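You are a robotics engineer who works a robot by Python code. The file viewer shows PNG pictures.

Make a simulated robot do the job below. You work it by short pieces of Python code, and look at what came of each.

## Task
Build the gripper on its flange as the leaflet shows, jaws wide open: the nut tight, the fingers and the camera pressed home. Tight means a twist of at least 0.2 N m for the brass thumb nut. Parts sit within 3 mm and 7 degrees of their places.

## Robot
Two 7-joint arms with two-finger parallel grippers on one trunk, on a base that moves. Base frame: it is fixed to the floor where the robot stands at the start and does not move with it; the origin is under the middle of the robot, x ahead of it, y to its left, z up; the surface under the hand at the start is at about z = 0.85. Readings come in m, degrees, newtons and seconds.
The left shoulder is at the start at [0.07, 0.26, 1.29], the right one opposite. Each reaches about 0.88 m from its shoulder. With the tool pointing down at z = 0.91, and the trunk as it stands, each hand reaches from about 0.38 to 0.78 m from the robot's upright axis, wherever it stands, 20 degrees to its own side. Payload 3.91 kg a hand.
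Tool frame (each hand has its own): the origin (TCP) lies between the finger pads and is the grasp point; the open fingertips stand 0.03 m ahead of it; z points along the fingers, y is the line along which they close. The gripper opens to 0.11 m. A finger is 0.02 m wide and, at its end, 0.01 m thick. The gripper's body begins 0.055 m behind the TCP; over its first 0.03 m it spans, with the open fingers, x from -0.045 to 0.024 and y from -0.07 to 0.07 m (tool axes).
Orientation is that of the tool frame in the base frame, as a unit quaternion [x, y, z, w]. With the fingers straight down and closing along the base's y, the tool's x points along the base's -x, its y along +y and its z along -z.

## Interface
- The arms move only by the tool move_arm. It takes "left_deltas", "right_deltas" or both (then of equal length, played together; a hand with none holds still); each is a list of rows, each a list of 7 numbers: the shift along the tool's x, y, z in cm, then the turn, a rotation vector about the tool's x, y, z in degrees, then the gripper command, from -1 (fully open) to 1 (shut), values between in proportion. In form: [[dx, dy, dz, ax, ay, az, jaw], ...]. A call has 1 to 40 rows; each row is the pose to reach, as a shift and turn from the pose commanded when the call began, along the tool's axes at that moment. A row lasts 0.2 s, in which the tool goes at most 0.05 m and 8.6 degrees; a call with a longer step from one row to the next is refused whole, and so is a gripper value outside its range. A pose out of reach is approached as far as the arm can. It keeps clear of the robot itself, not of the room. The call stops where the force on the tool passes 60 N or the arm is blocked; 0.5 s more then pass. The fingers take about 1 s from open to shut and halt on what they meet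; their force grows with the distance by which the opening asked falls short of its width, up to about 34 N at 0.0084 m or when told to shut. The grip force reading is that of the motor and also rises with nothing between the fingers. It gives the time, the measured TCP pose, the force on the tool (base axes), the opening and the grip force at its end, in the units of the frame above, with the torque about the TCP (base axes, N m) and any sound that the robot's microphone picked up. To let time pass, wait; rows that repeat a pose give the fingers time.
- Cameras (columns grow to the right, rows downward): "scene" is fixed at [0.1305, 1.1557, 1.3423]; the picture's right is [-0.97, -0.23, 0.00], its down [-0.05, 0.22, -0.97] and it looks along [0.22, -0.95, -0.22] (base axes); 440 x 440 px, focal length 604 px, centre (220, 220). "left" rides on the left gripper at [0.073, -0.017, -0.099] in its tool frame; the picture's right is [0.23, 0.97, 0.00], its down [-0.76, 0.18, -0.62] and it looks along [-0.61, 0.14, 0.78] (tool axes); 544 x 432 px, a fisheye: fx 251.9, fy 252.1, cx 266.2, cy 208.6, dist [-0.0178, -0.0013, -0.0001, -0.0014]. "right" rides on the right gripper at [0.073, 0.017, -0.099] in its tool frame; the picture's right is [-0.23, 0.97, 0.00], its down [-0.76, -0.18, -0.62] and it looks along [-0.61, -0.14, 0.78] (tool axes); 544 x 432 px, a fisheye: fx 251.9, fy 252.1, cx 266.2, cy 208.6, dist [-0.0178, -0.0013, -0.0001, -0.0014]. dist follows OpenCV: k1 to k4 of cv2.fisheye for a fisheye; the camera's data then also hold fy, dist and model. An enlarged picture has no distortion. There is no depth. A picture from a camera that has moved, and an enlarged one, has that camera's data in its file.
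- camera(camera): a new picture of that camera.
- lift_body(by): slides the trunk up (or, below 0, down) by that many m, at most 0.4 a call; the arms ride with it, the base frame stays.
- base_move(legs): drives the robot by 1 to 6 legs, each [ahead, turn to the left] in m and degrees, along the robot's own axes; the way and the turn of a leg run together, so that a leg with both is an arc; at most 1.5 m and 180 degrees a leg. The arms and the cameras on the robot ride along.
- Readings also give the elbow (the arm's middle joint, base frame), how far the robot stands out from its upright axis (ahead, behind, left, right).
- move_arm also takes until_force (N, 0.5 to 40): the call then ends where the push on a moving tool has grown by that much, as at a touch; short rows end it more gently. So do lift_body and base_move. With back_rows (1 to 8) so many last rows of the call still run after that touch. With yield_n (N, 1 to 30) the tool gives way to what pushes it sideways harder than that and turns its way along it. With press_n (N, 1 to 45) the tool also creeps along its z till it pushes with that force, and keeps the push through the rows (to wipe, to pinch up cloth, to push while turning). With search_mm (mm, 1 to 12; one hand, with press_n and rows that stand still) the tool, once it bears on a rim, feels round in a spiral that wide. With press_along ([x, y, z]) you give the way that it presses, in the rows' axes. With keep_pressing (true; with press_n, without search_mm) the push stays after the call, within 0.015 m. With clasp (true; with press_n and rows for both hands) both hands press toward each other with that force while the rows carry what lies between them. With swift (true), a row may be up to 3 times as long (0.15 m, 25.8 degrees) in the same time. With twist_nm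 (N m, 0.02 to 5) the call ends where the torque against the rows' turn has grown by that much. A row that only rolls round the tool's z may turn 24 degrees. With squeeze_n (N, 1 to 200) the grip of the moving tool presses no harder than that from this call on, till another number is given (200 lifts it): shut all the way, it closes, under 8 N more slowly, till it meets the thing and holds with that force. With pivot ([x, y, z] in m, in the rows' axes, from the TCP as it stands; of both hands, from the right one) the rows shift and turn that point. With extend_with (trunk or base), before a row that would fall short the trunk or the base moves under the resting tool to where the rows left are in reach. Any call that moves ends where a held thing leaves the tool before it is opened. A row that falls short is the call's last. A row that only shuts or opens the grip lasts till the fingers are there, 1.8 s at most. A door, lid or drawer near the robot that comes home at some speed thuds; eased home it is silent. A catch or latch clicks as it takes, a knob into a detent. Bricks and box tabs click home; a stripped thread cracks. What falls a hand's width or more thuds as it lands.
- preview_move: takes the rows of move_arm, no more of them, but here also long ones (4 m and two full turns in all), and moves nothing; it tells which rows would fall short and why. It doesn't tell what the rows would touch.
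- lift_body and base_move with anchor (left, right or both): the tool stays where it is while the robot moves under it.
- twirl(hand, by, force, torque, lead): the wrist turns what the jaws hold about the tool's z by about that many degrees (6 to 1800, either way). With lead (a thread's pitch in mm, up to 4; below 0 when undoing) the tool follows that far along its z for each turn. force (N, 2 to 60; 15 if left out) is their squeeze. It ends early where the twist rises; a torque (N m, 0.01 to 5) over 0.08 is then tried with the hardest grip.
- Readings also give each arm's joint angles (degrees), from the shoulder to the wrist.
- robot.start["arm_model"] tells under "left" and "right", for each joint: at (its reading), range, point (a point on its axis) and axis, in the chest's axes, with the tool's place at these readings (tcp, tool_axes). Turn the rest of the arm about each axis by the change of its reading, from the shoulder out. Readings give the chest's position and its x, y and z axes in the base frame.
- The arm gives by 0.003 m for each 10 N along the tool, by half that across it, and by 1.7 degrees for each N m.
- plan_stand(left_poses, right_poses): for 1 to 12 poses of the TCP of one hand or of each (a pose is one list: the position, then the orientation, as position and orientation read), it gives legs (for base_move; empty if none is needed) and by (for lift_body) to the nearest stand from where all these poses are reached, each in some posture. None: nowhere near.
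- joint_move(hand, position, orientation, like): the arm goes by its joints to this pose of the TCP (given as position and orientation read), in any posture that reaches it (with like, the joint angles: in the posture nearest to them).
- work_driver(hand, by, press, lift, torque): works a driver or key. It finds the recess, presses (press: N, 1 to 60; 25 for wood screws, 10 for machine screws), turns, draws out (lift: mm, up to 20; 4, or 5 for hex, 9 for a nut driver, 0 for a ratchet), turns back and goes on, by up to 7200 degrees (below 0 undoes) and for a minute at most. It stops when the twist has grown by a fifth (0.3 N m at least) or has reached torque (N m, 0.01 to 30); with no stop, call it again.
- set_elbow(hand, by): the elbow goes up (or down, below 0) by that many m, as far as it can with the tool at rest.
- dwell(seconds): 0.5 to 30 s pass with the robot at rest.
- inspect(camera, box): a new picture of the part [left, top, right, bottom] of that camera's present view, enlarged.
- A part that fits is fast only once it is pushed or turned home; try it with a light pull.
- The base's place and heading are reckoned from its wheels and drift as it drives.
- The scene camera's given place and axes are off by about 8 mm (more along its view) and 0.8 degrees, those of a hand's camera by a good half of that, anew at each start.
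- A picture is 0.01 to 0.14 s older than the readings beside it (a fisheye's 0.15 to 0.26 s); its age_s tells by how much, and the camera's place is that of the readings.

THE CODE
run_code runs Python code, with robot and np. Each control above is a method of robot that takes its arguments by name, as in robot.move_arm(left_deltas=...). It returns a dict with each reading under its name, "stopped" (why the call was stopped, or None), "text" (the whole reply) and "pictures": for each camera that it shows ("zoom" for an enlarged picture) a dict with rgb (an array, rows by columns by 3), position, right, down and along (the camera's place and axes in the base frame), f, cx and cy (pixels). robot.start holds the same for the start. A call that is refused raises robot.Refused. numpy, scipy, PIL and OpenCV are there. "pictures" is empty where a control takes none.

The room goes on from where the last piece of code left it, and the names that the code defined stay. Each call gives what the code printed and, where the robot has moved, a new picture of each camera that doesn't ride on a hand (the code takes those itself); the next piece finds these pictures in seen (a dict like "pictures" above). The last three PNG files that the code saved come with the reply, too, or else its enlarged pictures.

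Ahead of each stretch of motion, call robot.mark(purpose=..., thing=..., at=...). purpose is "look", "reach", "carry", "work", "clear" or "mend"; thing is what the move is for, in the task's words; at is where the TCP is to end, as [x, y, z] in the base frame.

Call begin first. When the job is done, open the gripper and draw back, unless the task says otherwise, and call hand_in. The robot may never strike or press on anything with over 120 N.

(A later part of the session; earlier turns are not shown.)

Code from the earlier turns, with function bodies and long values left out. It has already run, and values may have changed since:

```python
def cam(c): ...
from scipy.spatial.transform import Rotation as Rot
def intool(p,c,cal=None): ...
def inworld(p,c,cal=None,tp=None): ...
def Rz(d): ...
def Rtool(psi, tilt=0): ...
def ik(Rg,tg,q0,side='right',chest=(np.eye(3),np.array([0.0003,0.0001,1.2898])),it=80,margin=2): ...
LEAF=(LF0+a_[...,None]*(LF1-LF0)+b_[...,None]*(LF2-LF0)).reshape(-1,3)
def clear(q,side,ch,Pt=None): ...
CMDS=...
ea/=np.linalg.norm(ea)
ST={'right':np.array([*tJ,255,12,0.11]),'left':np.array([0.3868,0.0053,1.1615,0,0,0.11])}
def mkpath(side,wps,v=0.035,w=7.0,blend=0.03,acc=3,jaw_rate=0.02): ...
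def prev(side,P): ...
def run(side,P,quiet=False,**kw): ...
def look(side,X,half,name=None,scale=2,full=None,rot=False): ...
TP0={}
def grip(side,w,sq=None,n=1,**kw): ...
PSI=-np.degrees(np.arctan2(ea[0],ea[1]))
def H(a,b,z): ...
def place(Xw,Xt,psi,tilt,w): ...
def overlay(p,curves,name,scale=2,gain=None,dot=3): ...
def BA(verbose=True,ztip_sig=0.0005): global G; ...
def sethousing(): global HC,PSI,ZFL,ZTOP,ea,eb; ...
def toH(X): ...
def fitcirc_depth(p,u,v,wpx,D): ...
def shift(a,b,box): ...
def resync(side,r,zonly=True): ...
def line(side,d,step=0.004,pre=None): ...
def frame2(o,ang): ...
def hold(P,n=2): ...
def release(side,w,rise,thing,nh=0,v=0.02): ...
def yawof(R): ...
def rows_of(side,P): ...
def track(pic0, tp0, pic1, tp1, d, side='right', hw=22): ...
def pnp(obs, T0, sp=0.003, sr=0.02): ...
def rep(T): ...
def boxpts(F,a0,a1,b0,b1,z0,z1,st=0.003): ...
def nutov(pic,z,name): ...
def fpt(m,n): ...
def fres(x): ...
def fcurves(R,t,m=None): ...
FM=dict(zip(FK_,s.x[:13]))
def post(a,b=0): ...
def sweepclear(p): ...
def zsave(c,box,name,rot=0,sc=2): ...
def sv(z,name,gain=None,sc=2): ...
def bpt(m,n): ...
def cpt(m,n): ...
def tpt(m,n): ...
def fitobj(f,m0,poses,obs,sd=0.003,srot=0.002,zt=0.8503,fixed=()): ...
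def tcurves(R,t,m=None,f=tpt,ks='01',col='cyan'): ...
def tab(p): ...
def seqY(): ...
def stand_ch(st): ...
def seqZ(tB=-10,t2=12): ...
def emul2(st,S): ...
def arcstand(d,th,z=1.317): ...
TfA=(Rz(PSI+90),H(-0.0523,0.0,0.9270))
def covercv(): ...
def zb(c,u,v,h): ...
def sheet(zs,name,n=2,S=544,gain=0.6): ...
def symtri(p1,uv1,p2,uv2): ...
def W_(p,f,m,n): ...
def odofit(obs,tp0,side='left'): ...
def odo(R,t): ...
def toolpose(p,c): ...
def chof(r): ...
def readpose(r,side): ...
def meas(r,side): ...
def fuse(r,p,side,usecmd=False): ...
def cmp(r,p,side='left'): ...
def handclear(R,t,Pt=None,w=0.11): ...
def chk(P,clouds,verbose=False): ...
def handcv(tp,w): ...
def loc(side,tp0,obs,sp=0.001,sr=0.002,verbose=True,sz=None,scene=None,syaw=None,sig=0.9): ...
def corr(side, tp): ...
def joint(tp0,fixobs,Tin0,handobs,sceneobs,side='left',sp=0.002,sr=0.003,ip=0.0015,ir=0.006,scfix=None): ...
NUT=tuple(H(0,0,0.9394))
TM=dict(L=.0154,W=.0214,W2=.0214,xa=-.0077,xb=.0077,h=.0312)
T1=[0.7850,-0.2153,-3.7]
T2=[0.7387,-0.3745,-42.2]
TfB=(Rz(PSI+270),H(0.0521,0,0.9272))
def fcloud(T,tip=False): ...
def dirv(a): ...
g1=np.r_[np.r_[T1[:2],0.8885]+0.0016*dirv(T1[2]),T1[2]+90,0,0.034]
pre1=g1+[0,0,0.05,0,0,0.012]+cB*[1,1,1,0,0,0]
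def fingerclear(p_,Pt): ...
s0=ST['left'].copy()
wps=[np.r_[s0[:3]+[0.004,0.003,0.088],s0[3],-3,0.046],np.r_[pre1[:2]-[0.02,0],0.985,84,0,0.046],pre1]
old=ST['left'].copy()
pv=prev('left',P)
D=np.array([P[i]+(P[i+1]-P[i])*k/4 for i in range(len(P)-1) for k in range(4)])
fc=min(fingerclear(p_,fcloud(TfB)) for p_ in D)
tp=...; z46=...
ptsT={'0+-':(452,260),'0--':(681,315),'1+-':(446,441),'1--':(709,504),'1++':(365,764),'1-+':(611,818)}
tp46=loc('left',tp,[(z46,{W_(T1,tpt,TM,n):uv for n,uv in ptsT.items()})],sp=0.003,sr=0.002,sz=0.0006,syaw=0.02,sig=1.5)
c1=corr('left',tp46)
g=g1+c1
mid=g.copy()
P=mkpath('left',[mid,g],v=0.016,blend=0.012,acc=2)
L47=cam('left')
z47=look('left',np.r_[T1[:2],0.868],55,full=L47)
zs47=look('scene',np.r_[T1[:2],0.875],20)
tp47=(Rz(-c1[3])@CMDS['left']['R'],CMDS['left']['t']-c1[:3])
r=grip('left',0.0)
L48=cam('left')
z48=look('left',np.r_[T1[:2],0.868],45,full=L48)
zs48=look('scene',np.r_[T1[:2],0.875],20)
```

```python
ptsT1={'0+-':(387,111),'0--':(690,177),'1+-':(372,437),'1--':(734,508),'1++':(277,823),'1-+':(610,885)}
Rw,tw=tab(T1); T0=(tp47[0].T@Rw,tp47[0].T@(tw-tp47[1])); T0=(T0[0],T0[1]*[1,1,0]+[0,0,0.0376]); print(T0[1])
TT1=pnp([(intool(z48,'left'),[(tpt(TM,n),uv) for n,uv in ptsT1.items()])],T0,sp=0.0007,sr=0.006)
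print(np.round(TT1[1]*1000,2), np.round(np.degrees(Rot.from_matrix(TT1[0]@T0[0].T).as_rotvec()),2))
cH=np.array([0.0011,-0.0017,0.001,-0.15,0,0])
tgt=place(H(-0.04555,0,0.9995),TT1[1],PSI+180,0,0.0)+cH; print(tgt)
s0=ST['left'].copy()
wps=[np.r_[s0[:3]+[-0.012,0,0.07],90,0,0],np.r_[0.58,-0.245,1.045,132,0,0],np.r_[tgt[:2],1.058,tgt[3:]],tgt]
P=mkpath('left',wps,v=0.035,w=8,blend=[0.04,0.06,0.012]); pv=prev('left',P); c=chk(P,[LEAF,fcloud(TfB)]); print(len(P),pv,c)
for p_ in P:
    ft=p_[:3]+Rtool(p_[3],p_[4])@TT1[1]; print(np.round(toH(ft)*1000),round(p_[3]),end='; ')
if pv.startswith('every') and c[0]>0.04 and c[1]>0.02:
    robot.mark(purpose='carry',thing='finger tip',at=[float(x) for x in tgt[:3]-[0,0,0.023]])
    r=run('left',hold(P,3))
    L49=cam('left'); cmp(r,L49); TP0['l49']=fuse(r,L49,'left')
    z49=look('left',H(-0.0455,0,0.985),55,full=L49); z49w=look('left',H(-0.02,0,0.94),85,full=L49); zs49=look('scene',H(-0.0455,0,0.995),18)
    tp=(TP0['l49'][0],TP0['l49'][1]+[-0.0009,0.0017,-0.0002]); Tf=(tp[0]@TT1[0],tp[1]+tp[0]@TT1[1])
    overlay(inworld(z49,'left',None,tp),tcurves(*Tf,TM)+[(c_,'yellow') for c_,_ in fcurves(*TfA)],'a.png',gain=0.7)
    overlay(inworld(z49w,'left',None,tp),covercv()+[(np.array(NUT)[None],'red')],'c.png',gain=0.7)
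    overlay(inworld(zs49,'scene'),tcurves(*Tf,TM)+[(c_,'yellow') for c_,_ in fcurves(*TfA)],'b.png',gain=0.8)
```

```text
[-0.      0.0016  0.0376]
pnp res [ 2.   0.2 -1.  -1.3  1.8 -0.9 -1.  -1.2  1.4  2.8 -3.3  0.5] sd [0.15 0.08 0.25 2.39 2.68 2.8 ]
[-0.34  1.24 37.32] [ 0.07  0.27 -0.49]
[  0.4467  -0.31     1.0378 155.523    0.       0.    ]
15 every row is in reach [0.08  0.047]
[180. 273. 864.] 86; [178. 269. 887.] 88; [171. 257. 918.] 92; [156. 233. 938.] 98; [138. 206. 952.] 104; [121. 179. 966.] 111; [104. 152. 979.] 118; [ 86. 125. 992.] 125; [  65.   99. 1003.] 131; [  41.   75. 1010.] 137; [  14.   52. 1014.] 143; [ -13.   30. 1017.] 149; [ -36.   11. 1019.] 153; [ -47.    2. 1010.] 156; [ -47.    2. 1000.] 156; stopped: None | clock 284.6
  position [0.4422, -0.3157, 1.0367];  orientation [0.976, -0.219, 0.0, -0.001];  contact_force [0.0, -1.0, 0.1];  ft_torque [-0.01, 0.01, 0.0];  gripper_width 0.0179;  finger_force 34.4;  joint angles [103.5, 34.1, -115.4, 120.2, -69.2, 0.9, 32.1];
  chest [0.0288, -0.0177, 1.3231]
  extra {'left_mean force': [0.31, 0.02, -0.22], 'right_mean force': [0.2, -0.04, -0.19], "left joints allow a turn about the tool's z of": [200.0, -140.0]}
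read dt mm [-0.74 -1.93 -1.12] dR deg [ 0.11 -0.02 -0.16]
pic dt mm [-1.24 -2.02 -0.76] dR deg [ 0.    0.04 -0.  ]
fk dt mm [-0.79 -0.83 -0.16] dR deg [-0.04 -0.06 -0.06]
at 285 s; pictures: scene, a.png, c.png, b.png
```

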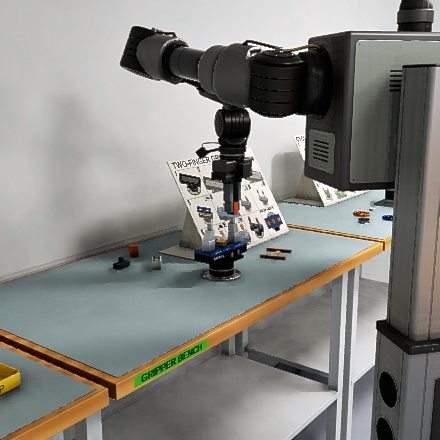

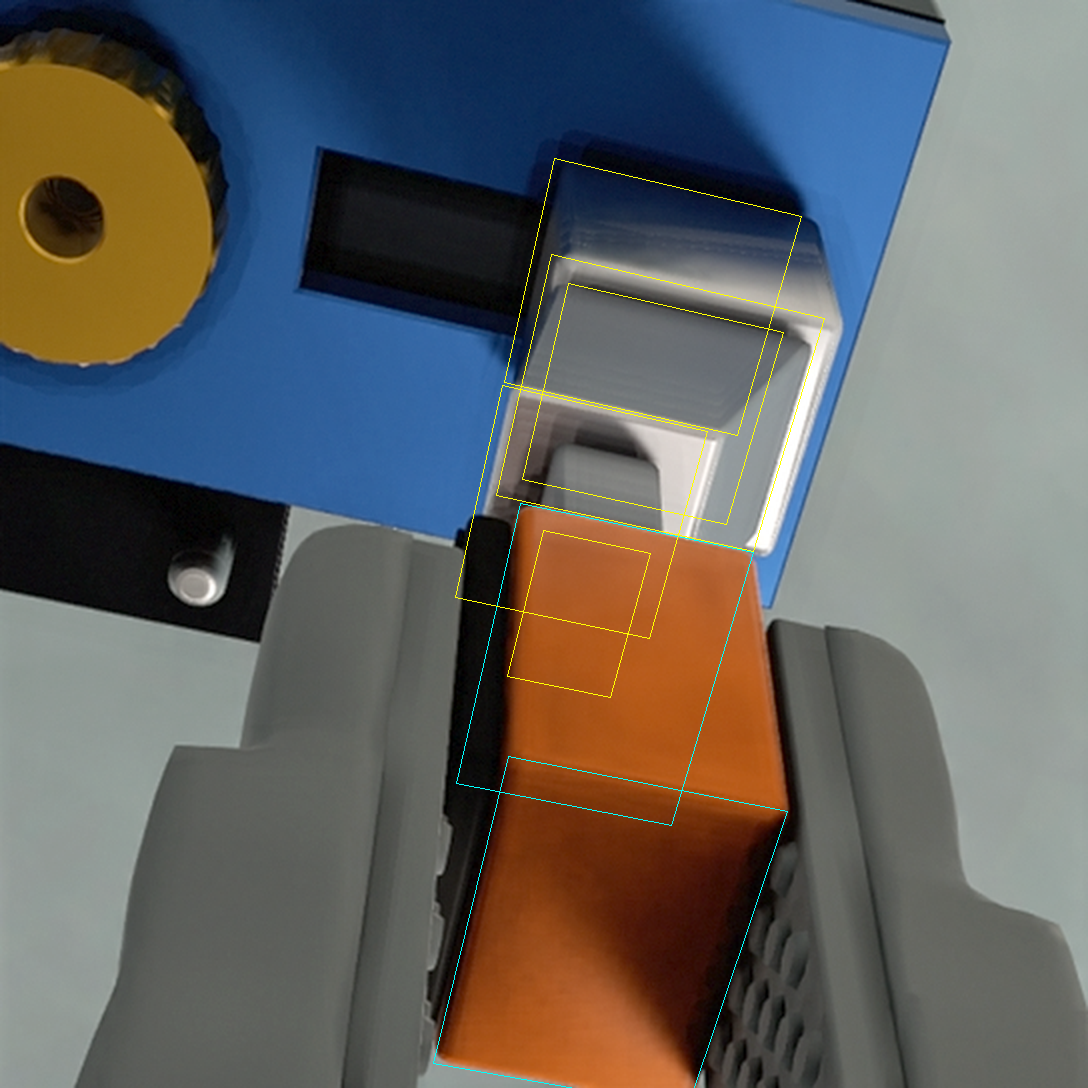

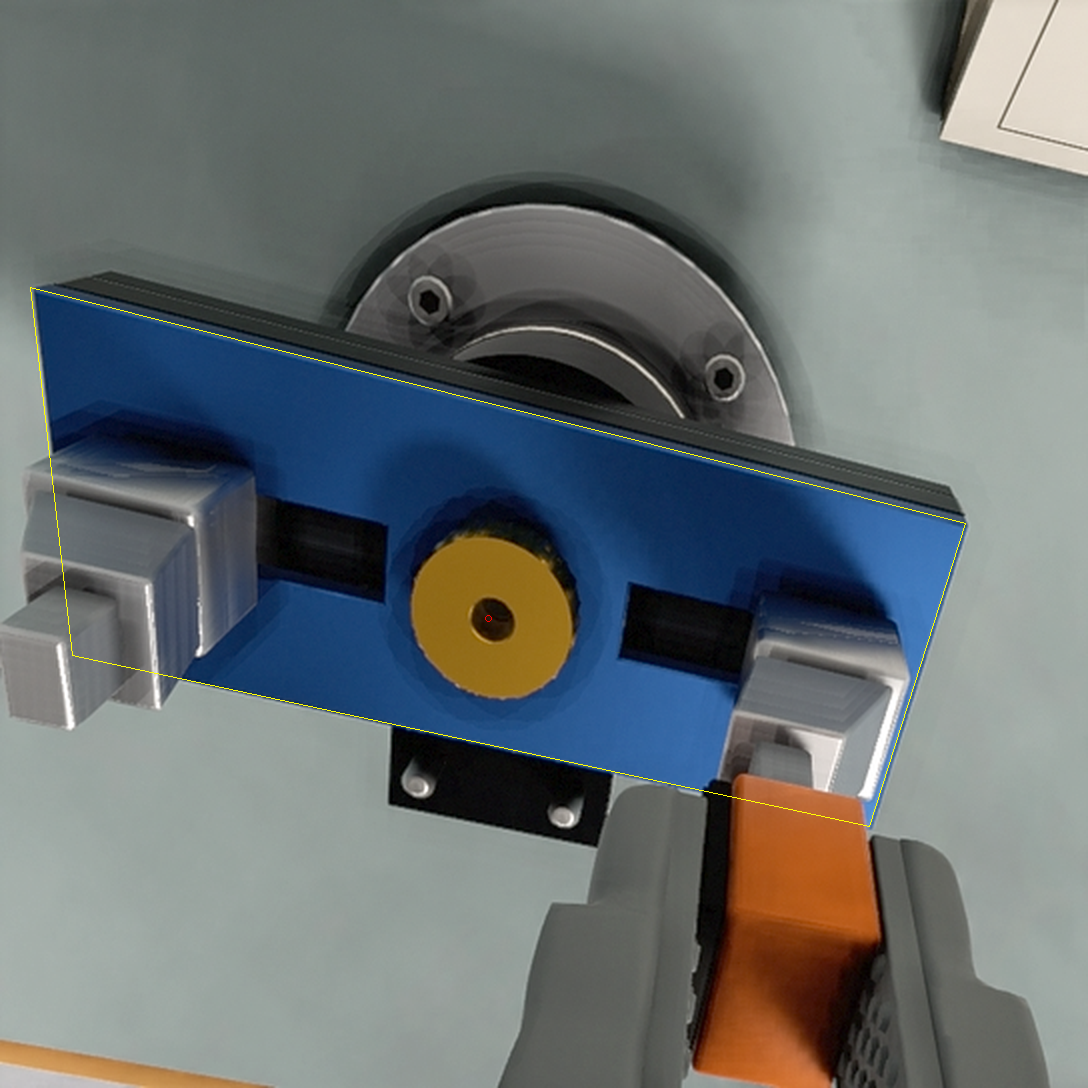

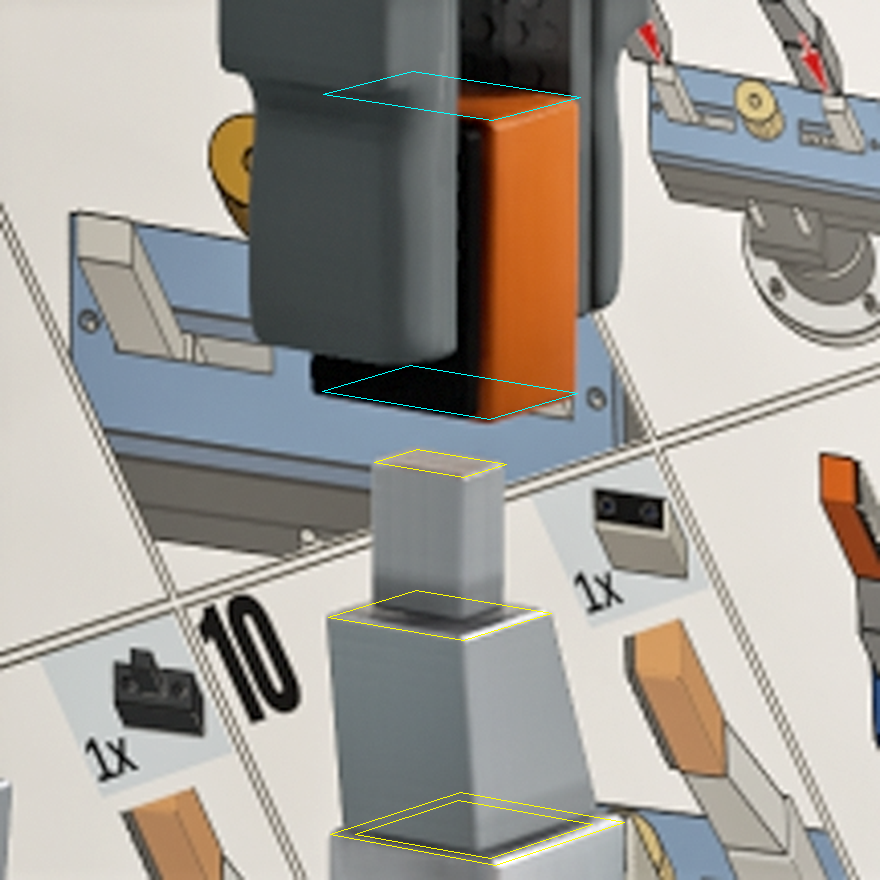

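```python
def WT(T,f,m,n): return tuple(T[1]+T[0]@np.array(f(m,n)))
fa={WT(TfA,fpt,FM,n):uv for n,uv in {'0+-':(563,163),'0--':(818,221),'1+-':(560,260),'1--':(842,324),'3+-':(513,389),'3--':(721,437),'1-+':(769,559)}.items()}
fw={tuple(H(.0718,.0278,.9255)):(33,289),tuple(H(-.0718,.0278,.9255)):(965,522),tuple(H(-.0718,-.0278,.9255)):(870,826),NUT:(492,619),'cpL':(417,786),'cpR':(562,817)}
sf={WT(TfA,fpt,FM,n):uv for n,uv in {'4++':(464,478),'4-+':(505,465),'4+-':(373,462),'3++':(464,641),'3-+':(551,614),'3+-':(328,618)}.items()}
so=[(zs49,[(tpt(TM,n),uv) for n,uv in {'0++':(487,419),'0-+':(575,394),'1++':(490,123),'1-+':(579,98)}.items()])]
ho=[(z48,[(tpt(TM,n),uv) for n,uv in ptsT1.items()])]
tp49,TT1b,Tw1=joint(tp,[(z49,fa)],TT1,ho,so,scfix=sf,sr=0.002,ip=0.0008)
print('with housing only'); _=joint(tp,[(z49w,fw)],TT1,ho,so,scfix=sf,sr=0.002,ip=0.0008)
print('tenon',toH(WT(TfA,lambda m,n:[0.00675,0,0.0655],FM,''))*1000)
pw=inworld(z49,'left',None,tp49)
ten=np.array([[x,y,z] for x,y,z in[(FM['x4a'],-FM['w4']/2,FM['h3']),(FM['x4a'],-FM['w4']/2,FM['h2']),(FM['x4b'],-FM['w4']/2,FM['h2']),(FM['x4b'],-FM['w4']/2,FM['h3'])]])
overlay(pw,tcurves(*Tw1,TM)+[(c_,'yellow') for c_,_ in fcurves(*TfA)]+[(ten@TfA[0].T+TfA[1],'red')],'a.png',gain=0.7)
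```

```text
corr [ 0.1   0.69 -0.49  2.98 -3.4  -0.73  0.11  0.04 -0.39 -2.2  -2.58 -3.51  0.18 -0.11]
res [ 2.1 -0.2 -2.4  0.4  2.3 -0.5 -2.5 -0.6  1.1  0.1 -0.3 -0.8 -2.  -1.2  1.3  0.6 -0.2 -0.5  0.8 -0.4 -0.4 -0.7  1.   2.5 -1.4  1.1 -0.4  1.2 -0.9  0.8 -0.5 -0.4 -1.3
  0.5 -0.1 -0.5  0.9 -0.4  0.9  0.2  0.1 -0.2  0.5 -0.5  0.4 -0.5]
part at [-46.3   -0.06 999.64] yaw-PSI 90.42 lean a,b deg [-0.21 -0.23]
with housing only
corr [ 0.19  0.34  0.2  -0.61  0.3  -0.97 -0.04  0.02  0.15  0.1   1.92 -0.59 -0.21  0.17]
res [ 0.   0.1  1.   0.8  0.8  0.4 -0.7  0.2 -0.7 -0.1 -0.1 -0.7  1.2  0.1 -0.6 -0.9  1.1 -0.4 -0.8 -0.6  0.9  1.5 -2.   0.1  0.3  0.5  0.   0.   0.3 -0.8 -0.3 -0.1 -0.5
 -0.2  0.4 -0.1  0.5  0.5 -0.3  0.1  0.1 -0.2  0.  -0.2]
part at [-46.74  -0.05 999.79] yaw-PSI 90.24 lean a,b deg [-0.06 -0.38]
tenon [-45.55   0.   992.5 ]
at 285 s; pictures: a.png
```

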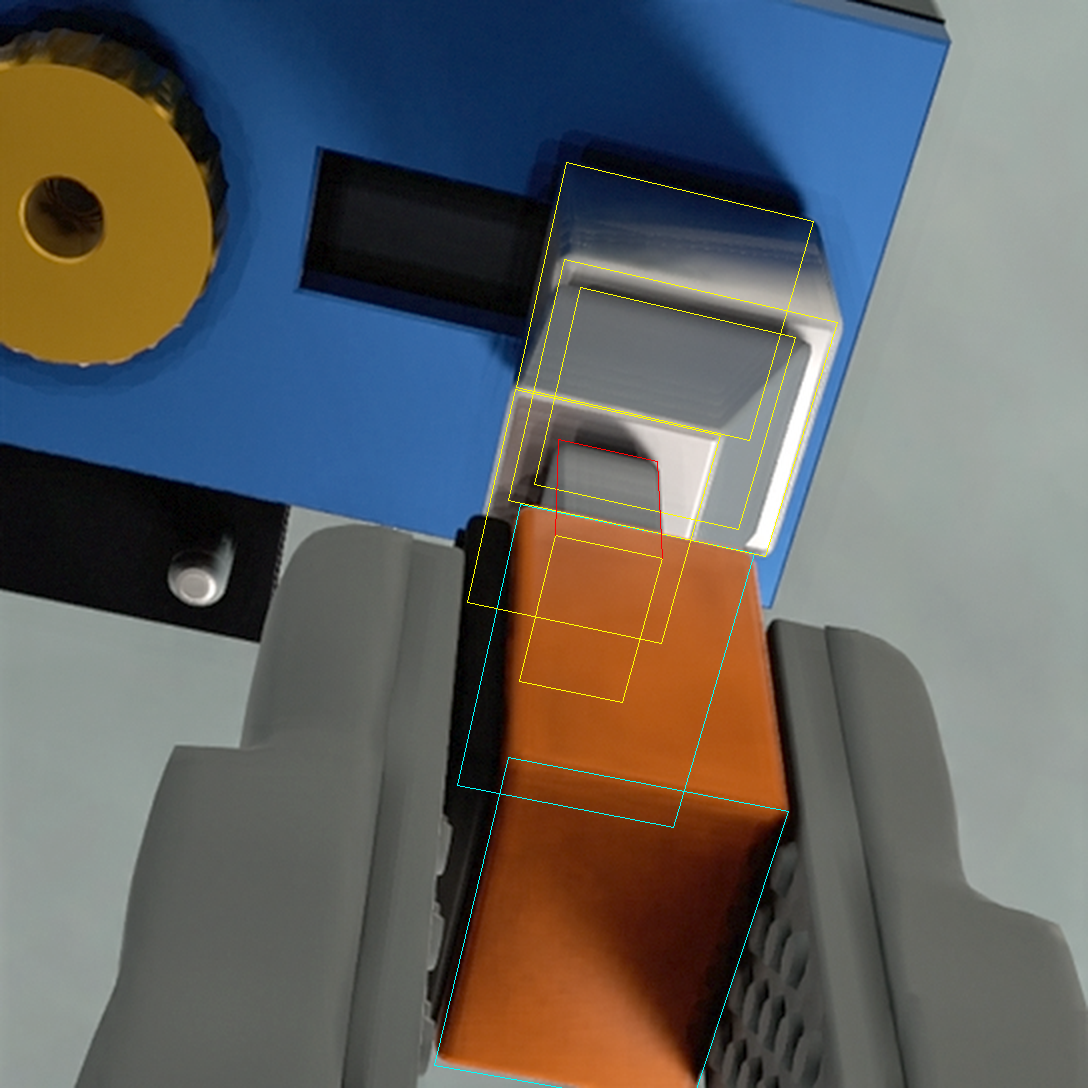

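```python
d=0.0007*ea
zm0=meas(r,'left')[2]; zf0=Tw1[1][2]
P=line('left',[0,0,-0.027],0.003,pre=[d[0],d[1],-0.001,-0.3])
r=run('left',P,until_force=10)
t=resync('left',r) if r['stopped'] else meas(r,'left')
print('foot z',zf0+t[2]-zm0, r.get('heard'))
L50=cam('left'); z50=look('left',H(-0.0455,0,0.975),55,'a.png',full=L50)
zs50=look('scene',H(-0.0455,0,0.985),18,'b.png')
```

```text
STOPPED stopped in row 10 (left hand): the force on the tool changed by as much as was asked; the commanded pose now lies on the row's line, as far along as the tool got
stopped: stopped in row 10 (left hand): the force on the tool changed by as much as was asked; the commanded pose now lies on the row's line, as far along as the tool got | clock 287.3
  position [0.4428, -0.3135, 1.0152];  orientation [0.976, -0.219, 0.0, -0.001];  contact_force [0.8, -0.1, -0.4];  ft_torque [-0.01, 0.01, 0.06];  gripper_width 0.0179;  finger_force 34.1;  joint angles [100.5, 34.0, -116.0, 119.0, -68.3, -1.8, 31.0];
  chest [0.0293, -0.0179, 1.3229]
  extra {"left joints allow a turn about the tool's z of": [200.0, -140.0], 'stopped in row 10 (left hand)': "the force on the tool changed by as much as was asked; the commanded pose now lies on the row's line, as far along as the tool got"}
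foot z 0.9774612543055179 None
at 287 s; pictures: scene, a.png, b.png
```

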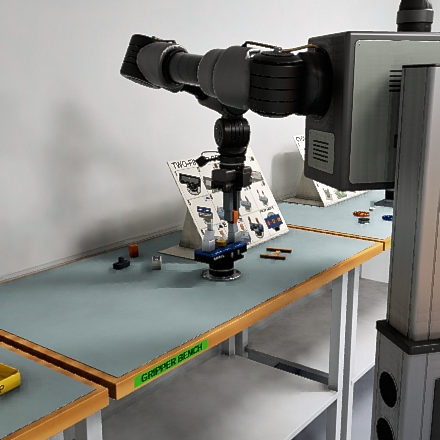

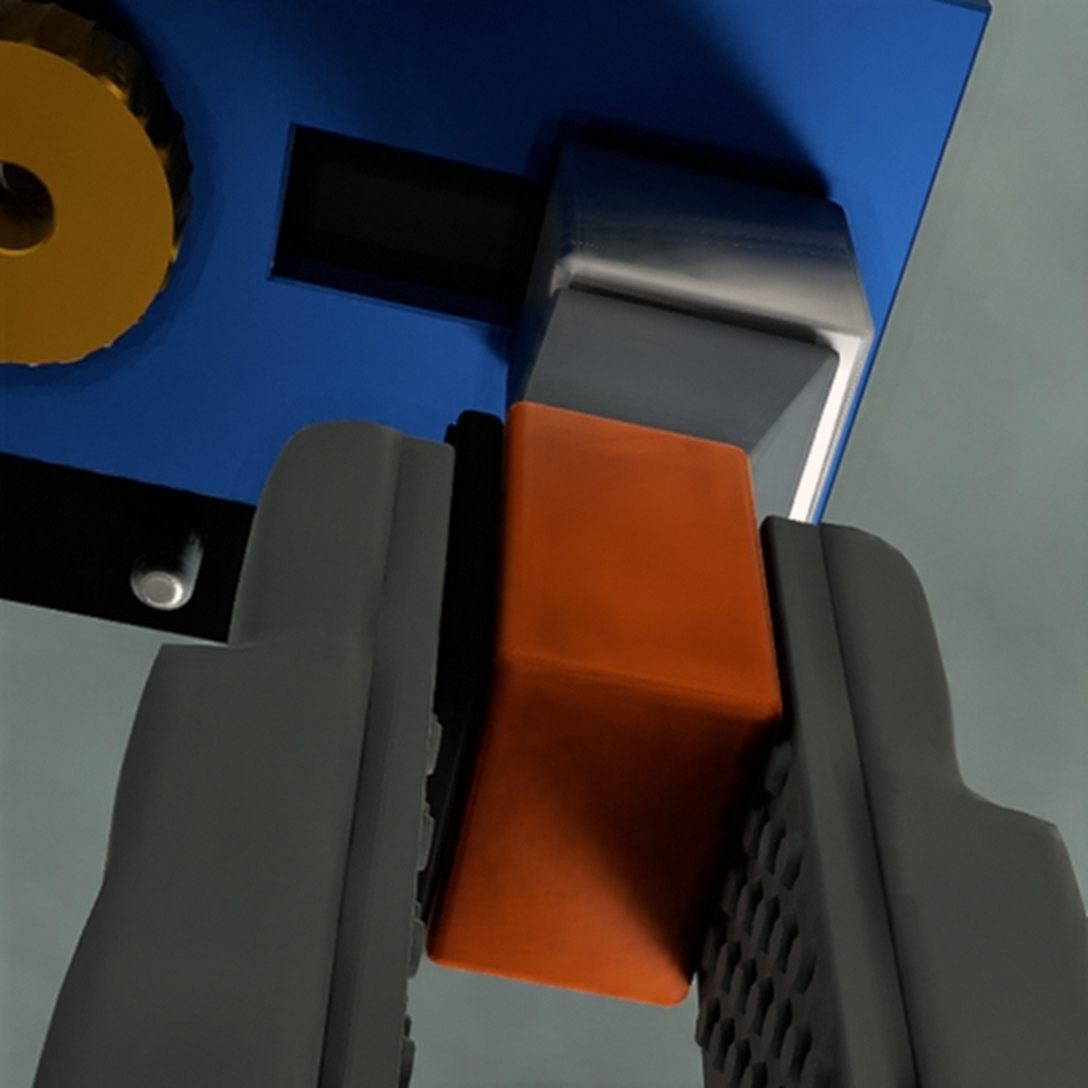

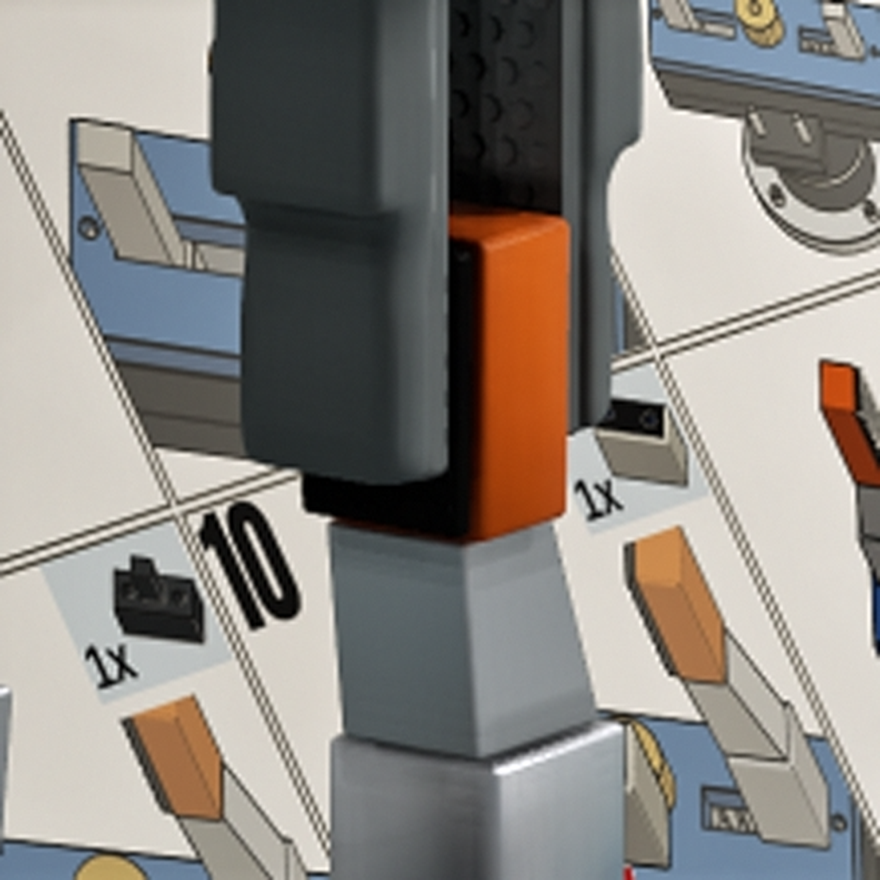

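```python
TP0['l50']=fuse(r,L50,'left'); cmp(r,L50)
zq=look('scene',H(-0.0455,0,0.977),8)
seat=(Rz(PSI+90),H(-0.0458,0,0.9763))
overlay(inworld(zq,'scene'),tcurves(*seat,TM)+[(c_,'yellow') for c_,_ in fcurves(*TfA)],'a.png',gain=0.7); sv(zq,'b.png',0.7)
overlay(inworld(zs50,'scene'),tcurves(*seat,TM)+[(c_,'yellow') for c_,_ in fcurves(*TfA)],'c.png',gain=0.7)
```

```text
read dt mm [-0.46 -0.37 -0.26] dR deg [ 0.11 -0.02  0.14]
pic dt mm [-1.18 -2.07 -1.84] dR deg [-0.07  0.02  0.21]
fk dt mm [-0.32 -0.19 -0.32] dR deg [0.07 0.02 0.27]
at 287 s; pictures: a.png, b.png, c.png
```

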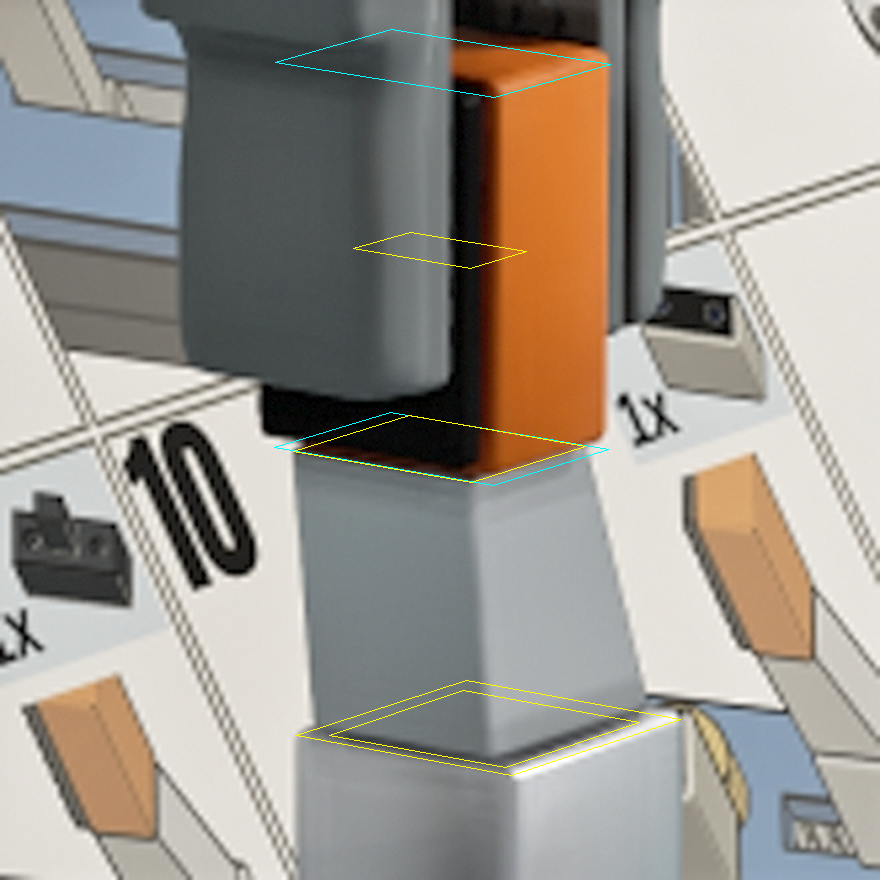

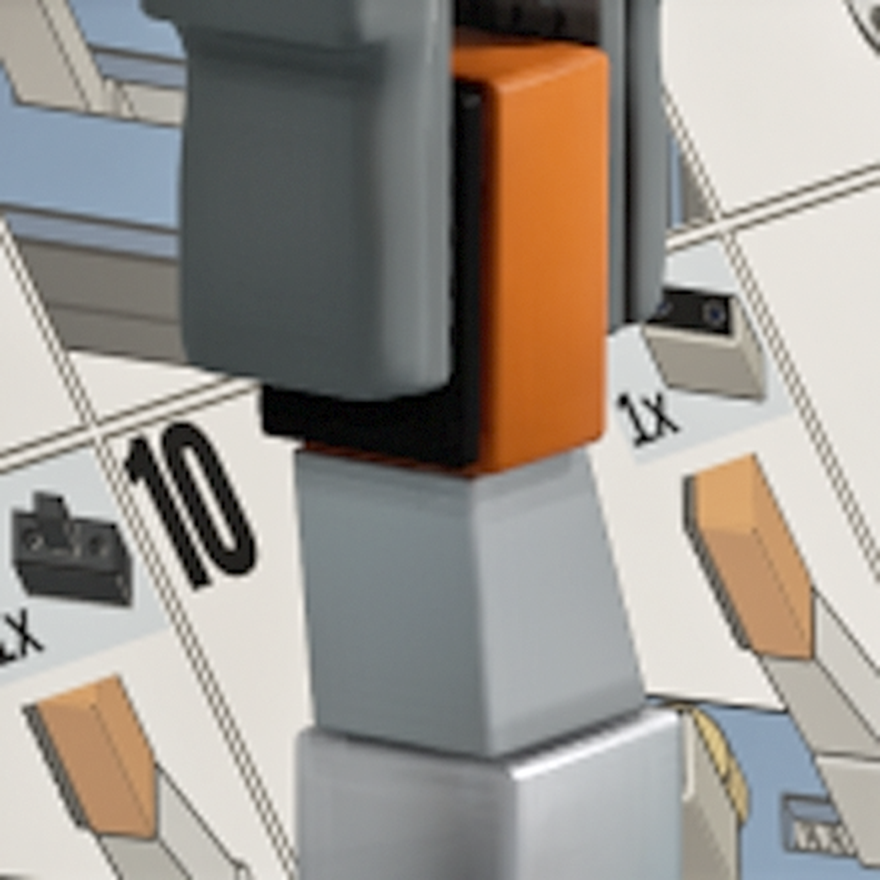

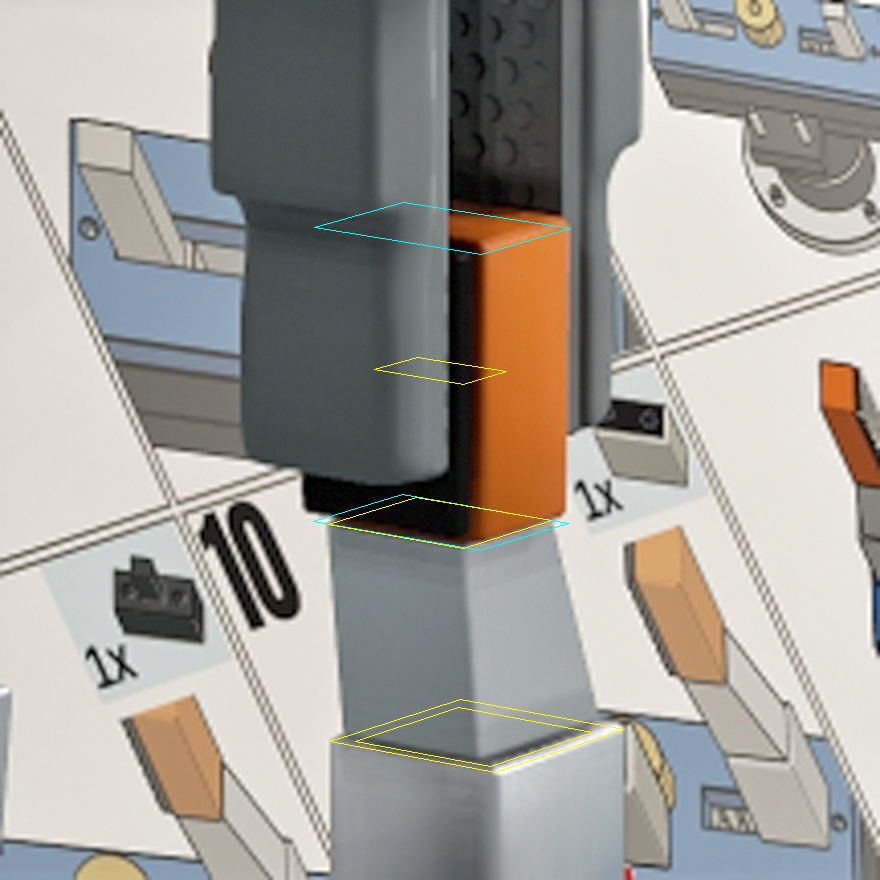

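```python
robot.mark(purpose='work',thing='finger tip',at=[float(x) for x in ST['left'][:3]])
zc0=ST['left'][2]
r=run('left',hold(line('left',[0,0,-0.0078],0.002),2)); print('press',meas(r,'left'),r.get('left_mean force'),r.get('heard'))
zq=look('scene',H(-0.0455,0,0.977),8)
overlay(inworld(zq,'scene'),tcurves(*seat,TM)+[(c_,'yellow') for c_,_ in fcurves(*TfA)],'a.png',gain=0.7)
```

```text
stopped: None | clock 288.6
  position [0.4427, -0.3136, 1.0155];  orientation [0.976, -0.218, 0.003, 0.001];  contact_force [2.4, 2.3, 21.8];  ft_torque [0.04, -0.03, -0.02];  gripper_width 0.0179;  finger_force 34.3;  joint angles [100.3, 33.9, -116.0, 118.7, -68.3, -2.2, 30.8];
  chest [0.0273, -0.0166, 1.3236]
  extra {'left_mean force': [2.99, 0.98, 21.19], 'right_mean force': [-0.14, 0.09, -0.08], "left joints allow a turn about the tool's z of": [200.0, -140.0]}
press [ 0.4461 -0.3102  1.0155] [2.99, 0.98, 21.19] None
at 289 s; pictures: scene, a.png
```

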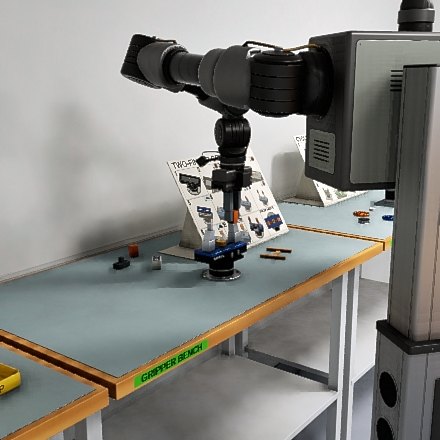

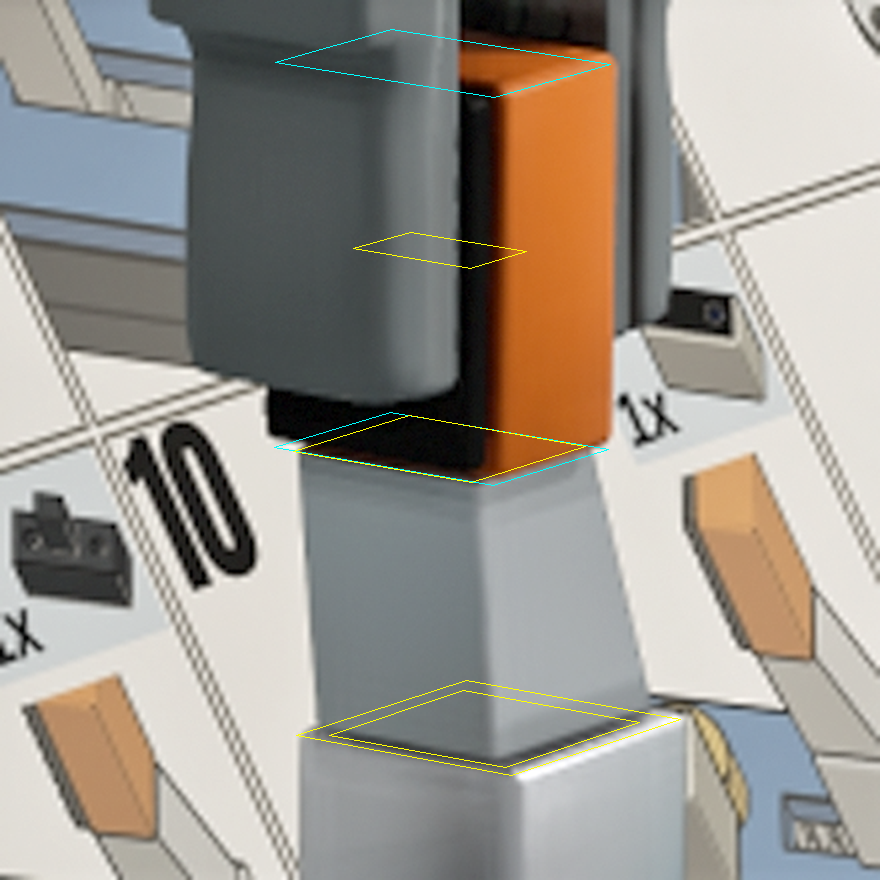

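```python
TILT2=12
R2_=Rtool(T2[2]+270,TILT2)
# pads' centre line through the tip at 19 mm height, fingertips about 8 mm over the table
g2=np.r_[np.r_[T2[:2],0.8503+0.020]+0.0013*dirv(T2[2])-R2_@np.array([0,0,0.020]),T2[2]+270,TILT2,0.034]
print(g2,[(g2[:3]+R2_@np.array([s*0.01,0,0.03]))[2]-0.8503 for s in(-1,1)])
cF=np.array([0.003,-0.0012,0.001,0,0,0])
pre2=g2+cF; pre2[:3]-=R2_[:,2]*0.05; pre2[5]=0.046
s0=ST['left'].copy(); s0[2]+=0.0063; s0[5]=0.042
wps=[np.r_[s0[:3]+[0.004,0.002,0.062],s0[3],0,0.044],np.r_[0.62,-0.265,1.045,190,5,0.046],np.r_[pre2[:2]+[0.0,0.03],0.99,222,TILT2,0.046],pre2]
old=ST['left'].copy(); ST['left']=s0.copy(); P=mkpath('left',wps,v=0.032,blend=[0.022,0.06,0.04]); ST['left']=old
def armclear(P,q0,ch):
    q=np.array(q0,float); out=[]
    for p_ in P:
        q,e=ik(Rtool(p_[3],p_[4]),p_[:3],q,'left',ch,it=30); out.append((clear(q,'left',ch),e,q.copy()))
    return out
Pg=np.vstack([P,g2+cF]); ac=armclear(Pg,r['left_joint angles'],chof(r))
for p_,(c_,e,q) in zip(Pg,ac): print(np.round(p_[:5],3),round(c_,3),round(handclear(Rtool(p_[3],p_[4]),p_[:3],LEAF,p_[5]),3),round(fingerclear(p_,np.vstack([fcloud(TfA,True),fcloud(TfB)])),3),np.round(q))
print(prev('left',Pg))
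```

```text
[  0.7425  -0.3723   0.8899 227.8     12.       0.034 ] [np.float64(0.012297640900839513), np.float64(0.008139407084484351)]
[  0.448  -0.309   1.025 155.223   0.   ] 0.153 0.102 0.011 [ 101.   34. -116.  119.  -69.   -1.   31.]
[  0.449  -0.308   1.046 155.223   0.   ] 0.163 0.113 0.014 [ 104.   35. -115.  120.  -70.    2.   31.]
[  0.461  -0.305   1.072 157.38    0.31 ] 0.17 0.118 0.034 [ 108.   37. -114.  121.  -72.    6.   32.]
[  0.492  -0.297   1.068 163.638   1.21 ] 0.15 0.101 0.036 [ 108.   42. -115.  118.  -72.    6.   31.]
[  0.522  -0.289   1.063 169.904   2.111] 0.133 0.094 0.054 [ 107.   46. -116.  115.  -72.    7.   30.]
[  0.553  -0.282   1.057 176.17    3.012] 0.12 0.082 0.067 [ 107.   49. -117.  111.  -72.    8.   30.]
[  0.583  -0.275   1.051 182.533   3.957] 0.112 0.073 0.086 [ 106.   52. -118.  107.  -71.    9.   29.]
[  0.614  -0.275   1.044 189.208   5.08 ] 0.105 0.069 0.109 [ 105.   54. -118.  101.  -70.   11.   28.]
[  0.644  -0.281   1.034 195.955   6.359] 0.098 0.054 0.132 [ 104.   54. -119.   93.  -69.   13.   28.]
[  0.672  -0.293   1.024 202.487   7.732] 0.092 0.048 0.156 [ 101.   52. -119.   84.  -67.   16.   27.]
[  0.698  -0.307   1.013 208.868   9.127] 0.091 0.063 0.182 [  99.   50. -119.   74.  -65.   20.   28.]
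[  0.724  -0.321   1.001 215.246  10.518] 0.097 0.089 0.208 [  96.   47. -119.   63.  -64.   24.   28.]
[  0.746  -0.337   0.985 221.342  11.658] 0.105 0.103 0.233 [  92.   42. -120.   51.  -62.   29.   28.]
[  0.752  -0.352   0.963 225.09   12.   ] 0.105 0.102 0.245 [  88.   38. -121.   42.  -60.   33.   30.]
[  0.752  -0.361   0.948 226.897  12.   ] 0.098 0.098 0.25 [  85.   35. -122.   37.  -58.   35.   31.]
[  0.752  -0.366   0.94  227.8    12.   ] 0.091 0.096 0.253 [  84.   33. -122.   34.  -57.   36.   32.]
[  0.745  -0.373   0.891 227.8    12.   ] 0.057 0.097 0.259 [  77.   27. -127.   23.  -50.   43.   35.]
every row is in reach
at 289 s; pictures: scene
```

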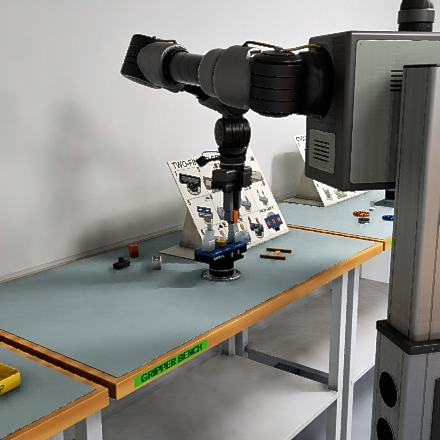

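```python
r=run('left',line('left',[0,0,0.0063],0.0032),quiet=True); print(r['left_contact_force'])
s0=ST['left'].copy(); s0[5]=0.042
robot.mark(purpose='clear',thing='finger tip',at=[float(x) for x in s0[:3]])
r=grip('left',0.042)
wps=[np.r_[s0[:3]+[0.004,0.002,0.062],s0[3],0,0.044],np.r_[0.63,-0.25,1.045,190,5,0.046],np.r_[pre2[:2]+[0.003,0.035],0.99,222,TILT2,0.046],pre2]
P=mkpath('left',wps,v=0.032,blend=[0.022,0.06,0.04]); pv=prev('left',P); c=chk(P,[LEAF]); print(pv,c)
if pv.startswith('every') and c[0]>0.05:
    robot.mark(purpose='reach',thing='finger tip',at=[float(x) for x in g2[:3]])
    r=run('left',hold(P,3)); print('arm clear',clear(r['left_joint angles'],'left',chof(r)))
    L51=cam('left'); cmp(r,L51); TP0['l51']=fuse(r,L51,'left')
    z51=look('left',np.r_[T2[:2],0.868],45,full=L51); zs51=look('scene',[0.72,-0.38,1.02],75)
    tp=(TP0['l51'][0],TP0['l51'][1]+[-0.0027,0.0014,-0.0005])
    overlay(inworld(z51,'left',None,tp),tcurves(*tab(T2),TM),'a.png',gain=0.7); sv(zs51,'b.png',0.8)
    zs51b=look('scene',H(0,0,0.965),33); overlay(inworld(zs51b,'scene'),fcurves(*TfA)+fcurves(*TfB)+tcurves(*seat,TM),'c.png')
```

```text
[1.7, 1.5, 6.4]
stopped: None | clock 290.2
  position [0.4422, -0.3141, 1.0144];  orientation [0.976, -0.219, 0.0, 0.0];  contact_force [0.2, 0.9, -0.5];  ft_torque [-0.02, 0.01, 0.0];  gripper_width 0.0419;  finger_force 0.0;  joint angles [100.4, 33.9, -115.8, 118.9, -68.5, -1.8, 30.9];
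  chest [0.03, -0.0182, 1.3223]
  extra {'left_mean force': [0.17, 0.11, -0.02], 'right_mean force': [-0.06, 0.12, 0.06], "left joints allow a turn about the tool's z of": [200.0, -140.0]}
every row is in reach [0.062]
stopped: None | clock 294.3
  position [0.7479, -0.3735, 0.9387];  orientation [0.912, 0.396, -0.096, 0.044];  contact_force [-0.3, 0.1, 0.3];  ft_torque [0.02, 0.0, 0.01];  gripper_width 0.0462;  finger_force 0.1;  joint angles [84.5, 34.6, -120.5, 35.7, -58.0, 34.2, 31.4];
  chest [0.0291, -0.0181, 1.3179]
  extra {'left_mean force': [0.14, -0.06, -0.05], 'right_mean force': [0.15, -0.07, -0.1], "left joints allow a turn about the tool's z of": [220.0, -150.0]}
arm clear 0.09171479665781654
read dt mm [-0.15 -0.43 -1.07] dR deg [-0.25 -0.1  -0.17]
pic dt mm [ 0.86  0.78 -1.5 ] dR deg [-0.24 -0.03 -0.22]
fk dt mm [-0.41 -1.05 -2.2 ] dR deg [-0.26 -0.01 -0.34]
at 294 s; pictures: scene, a.png, b.png, c.png
```

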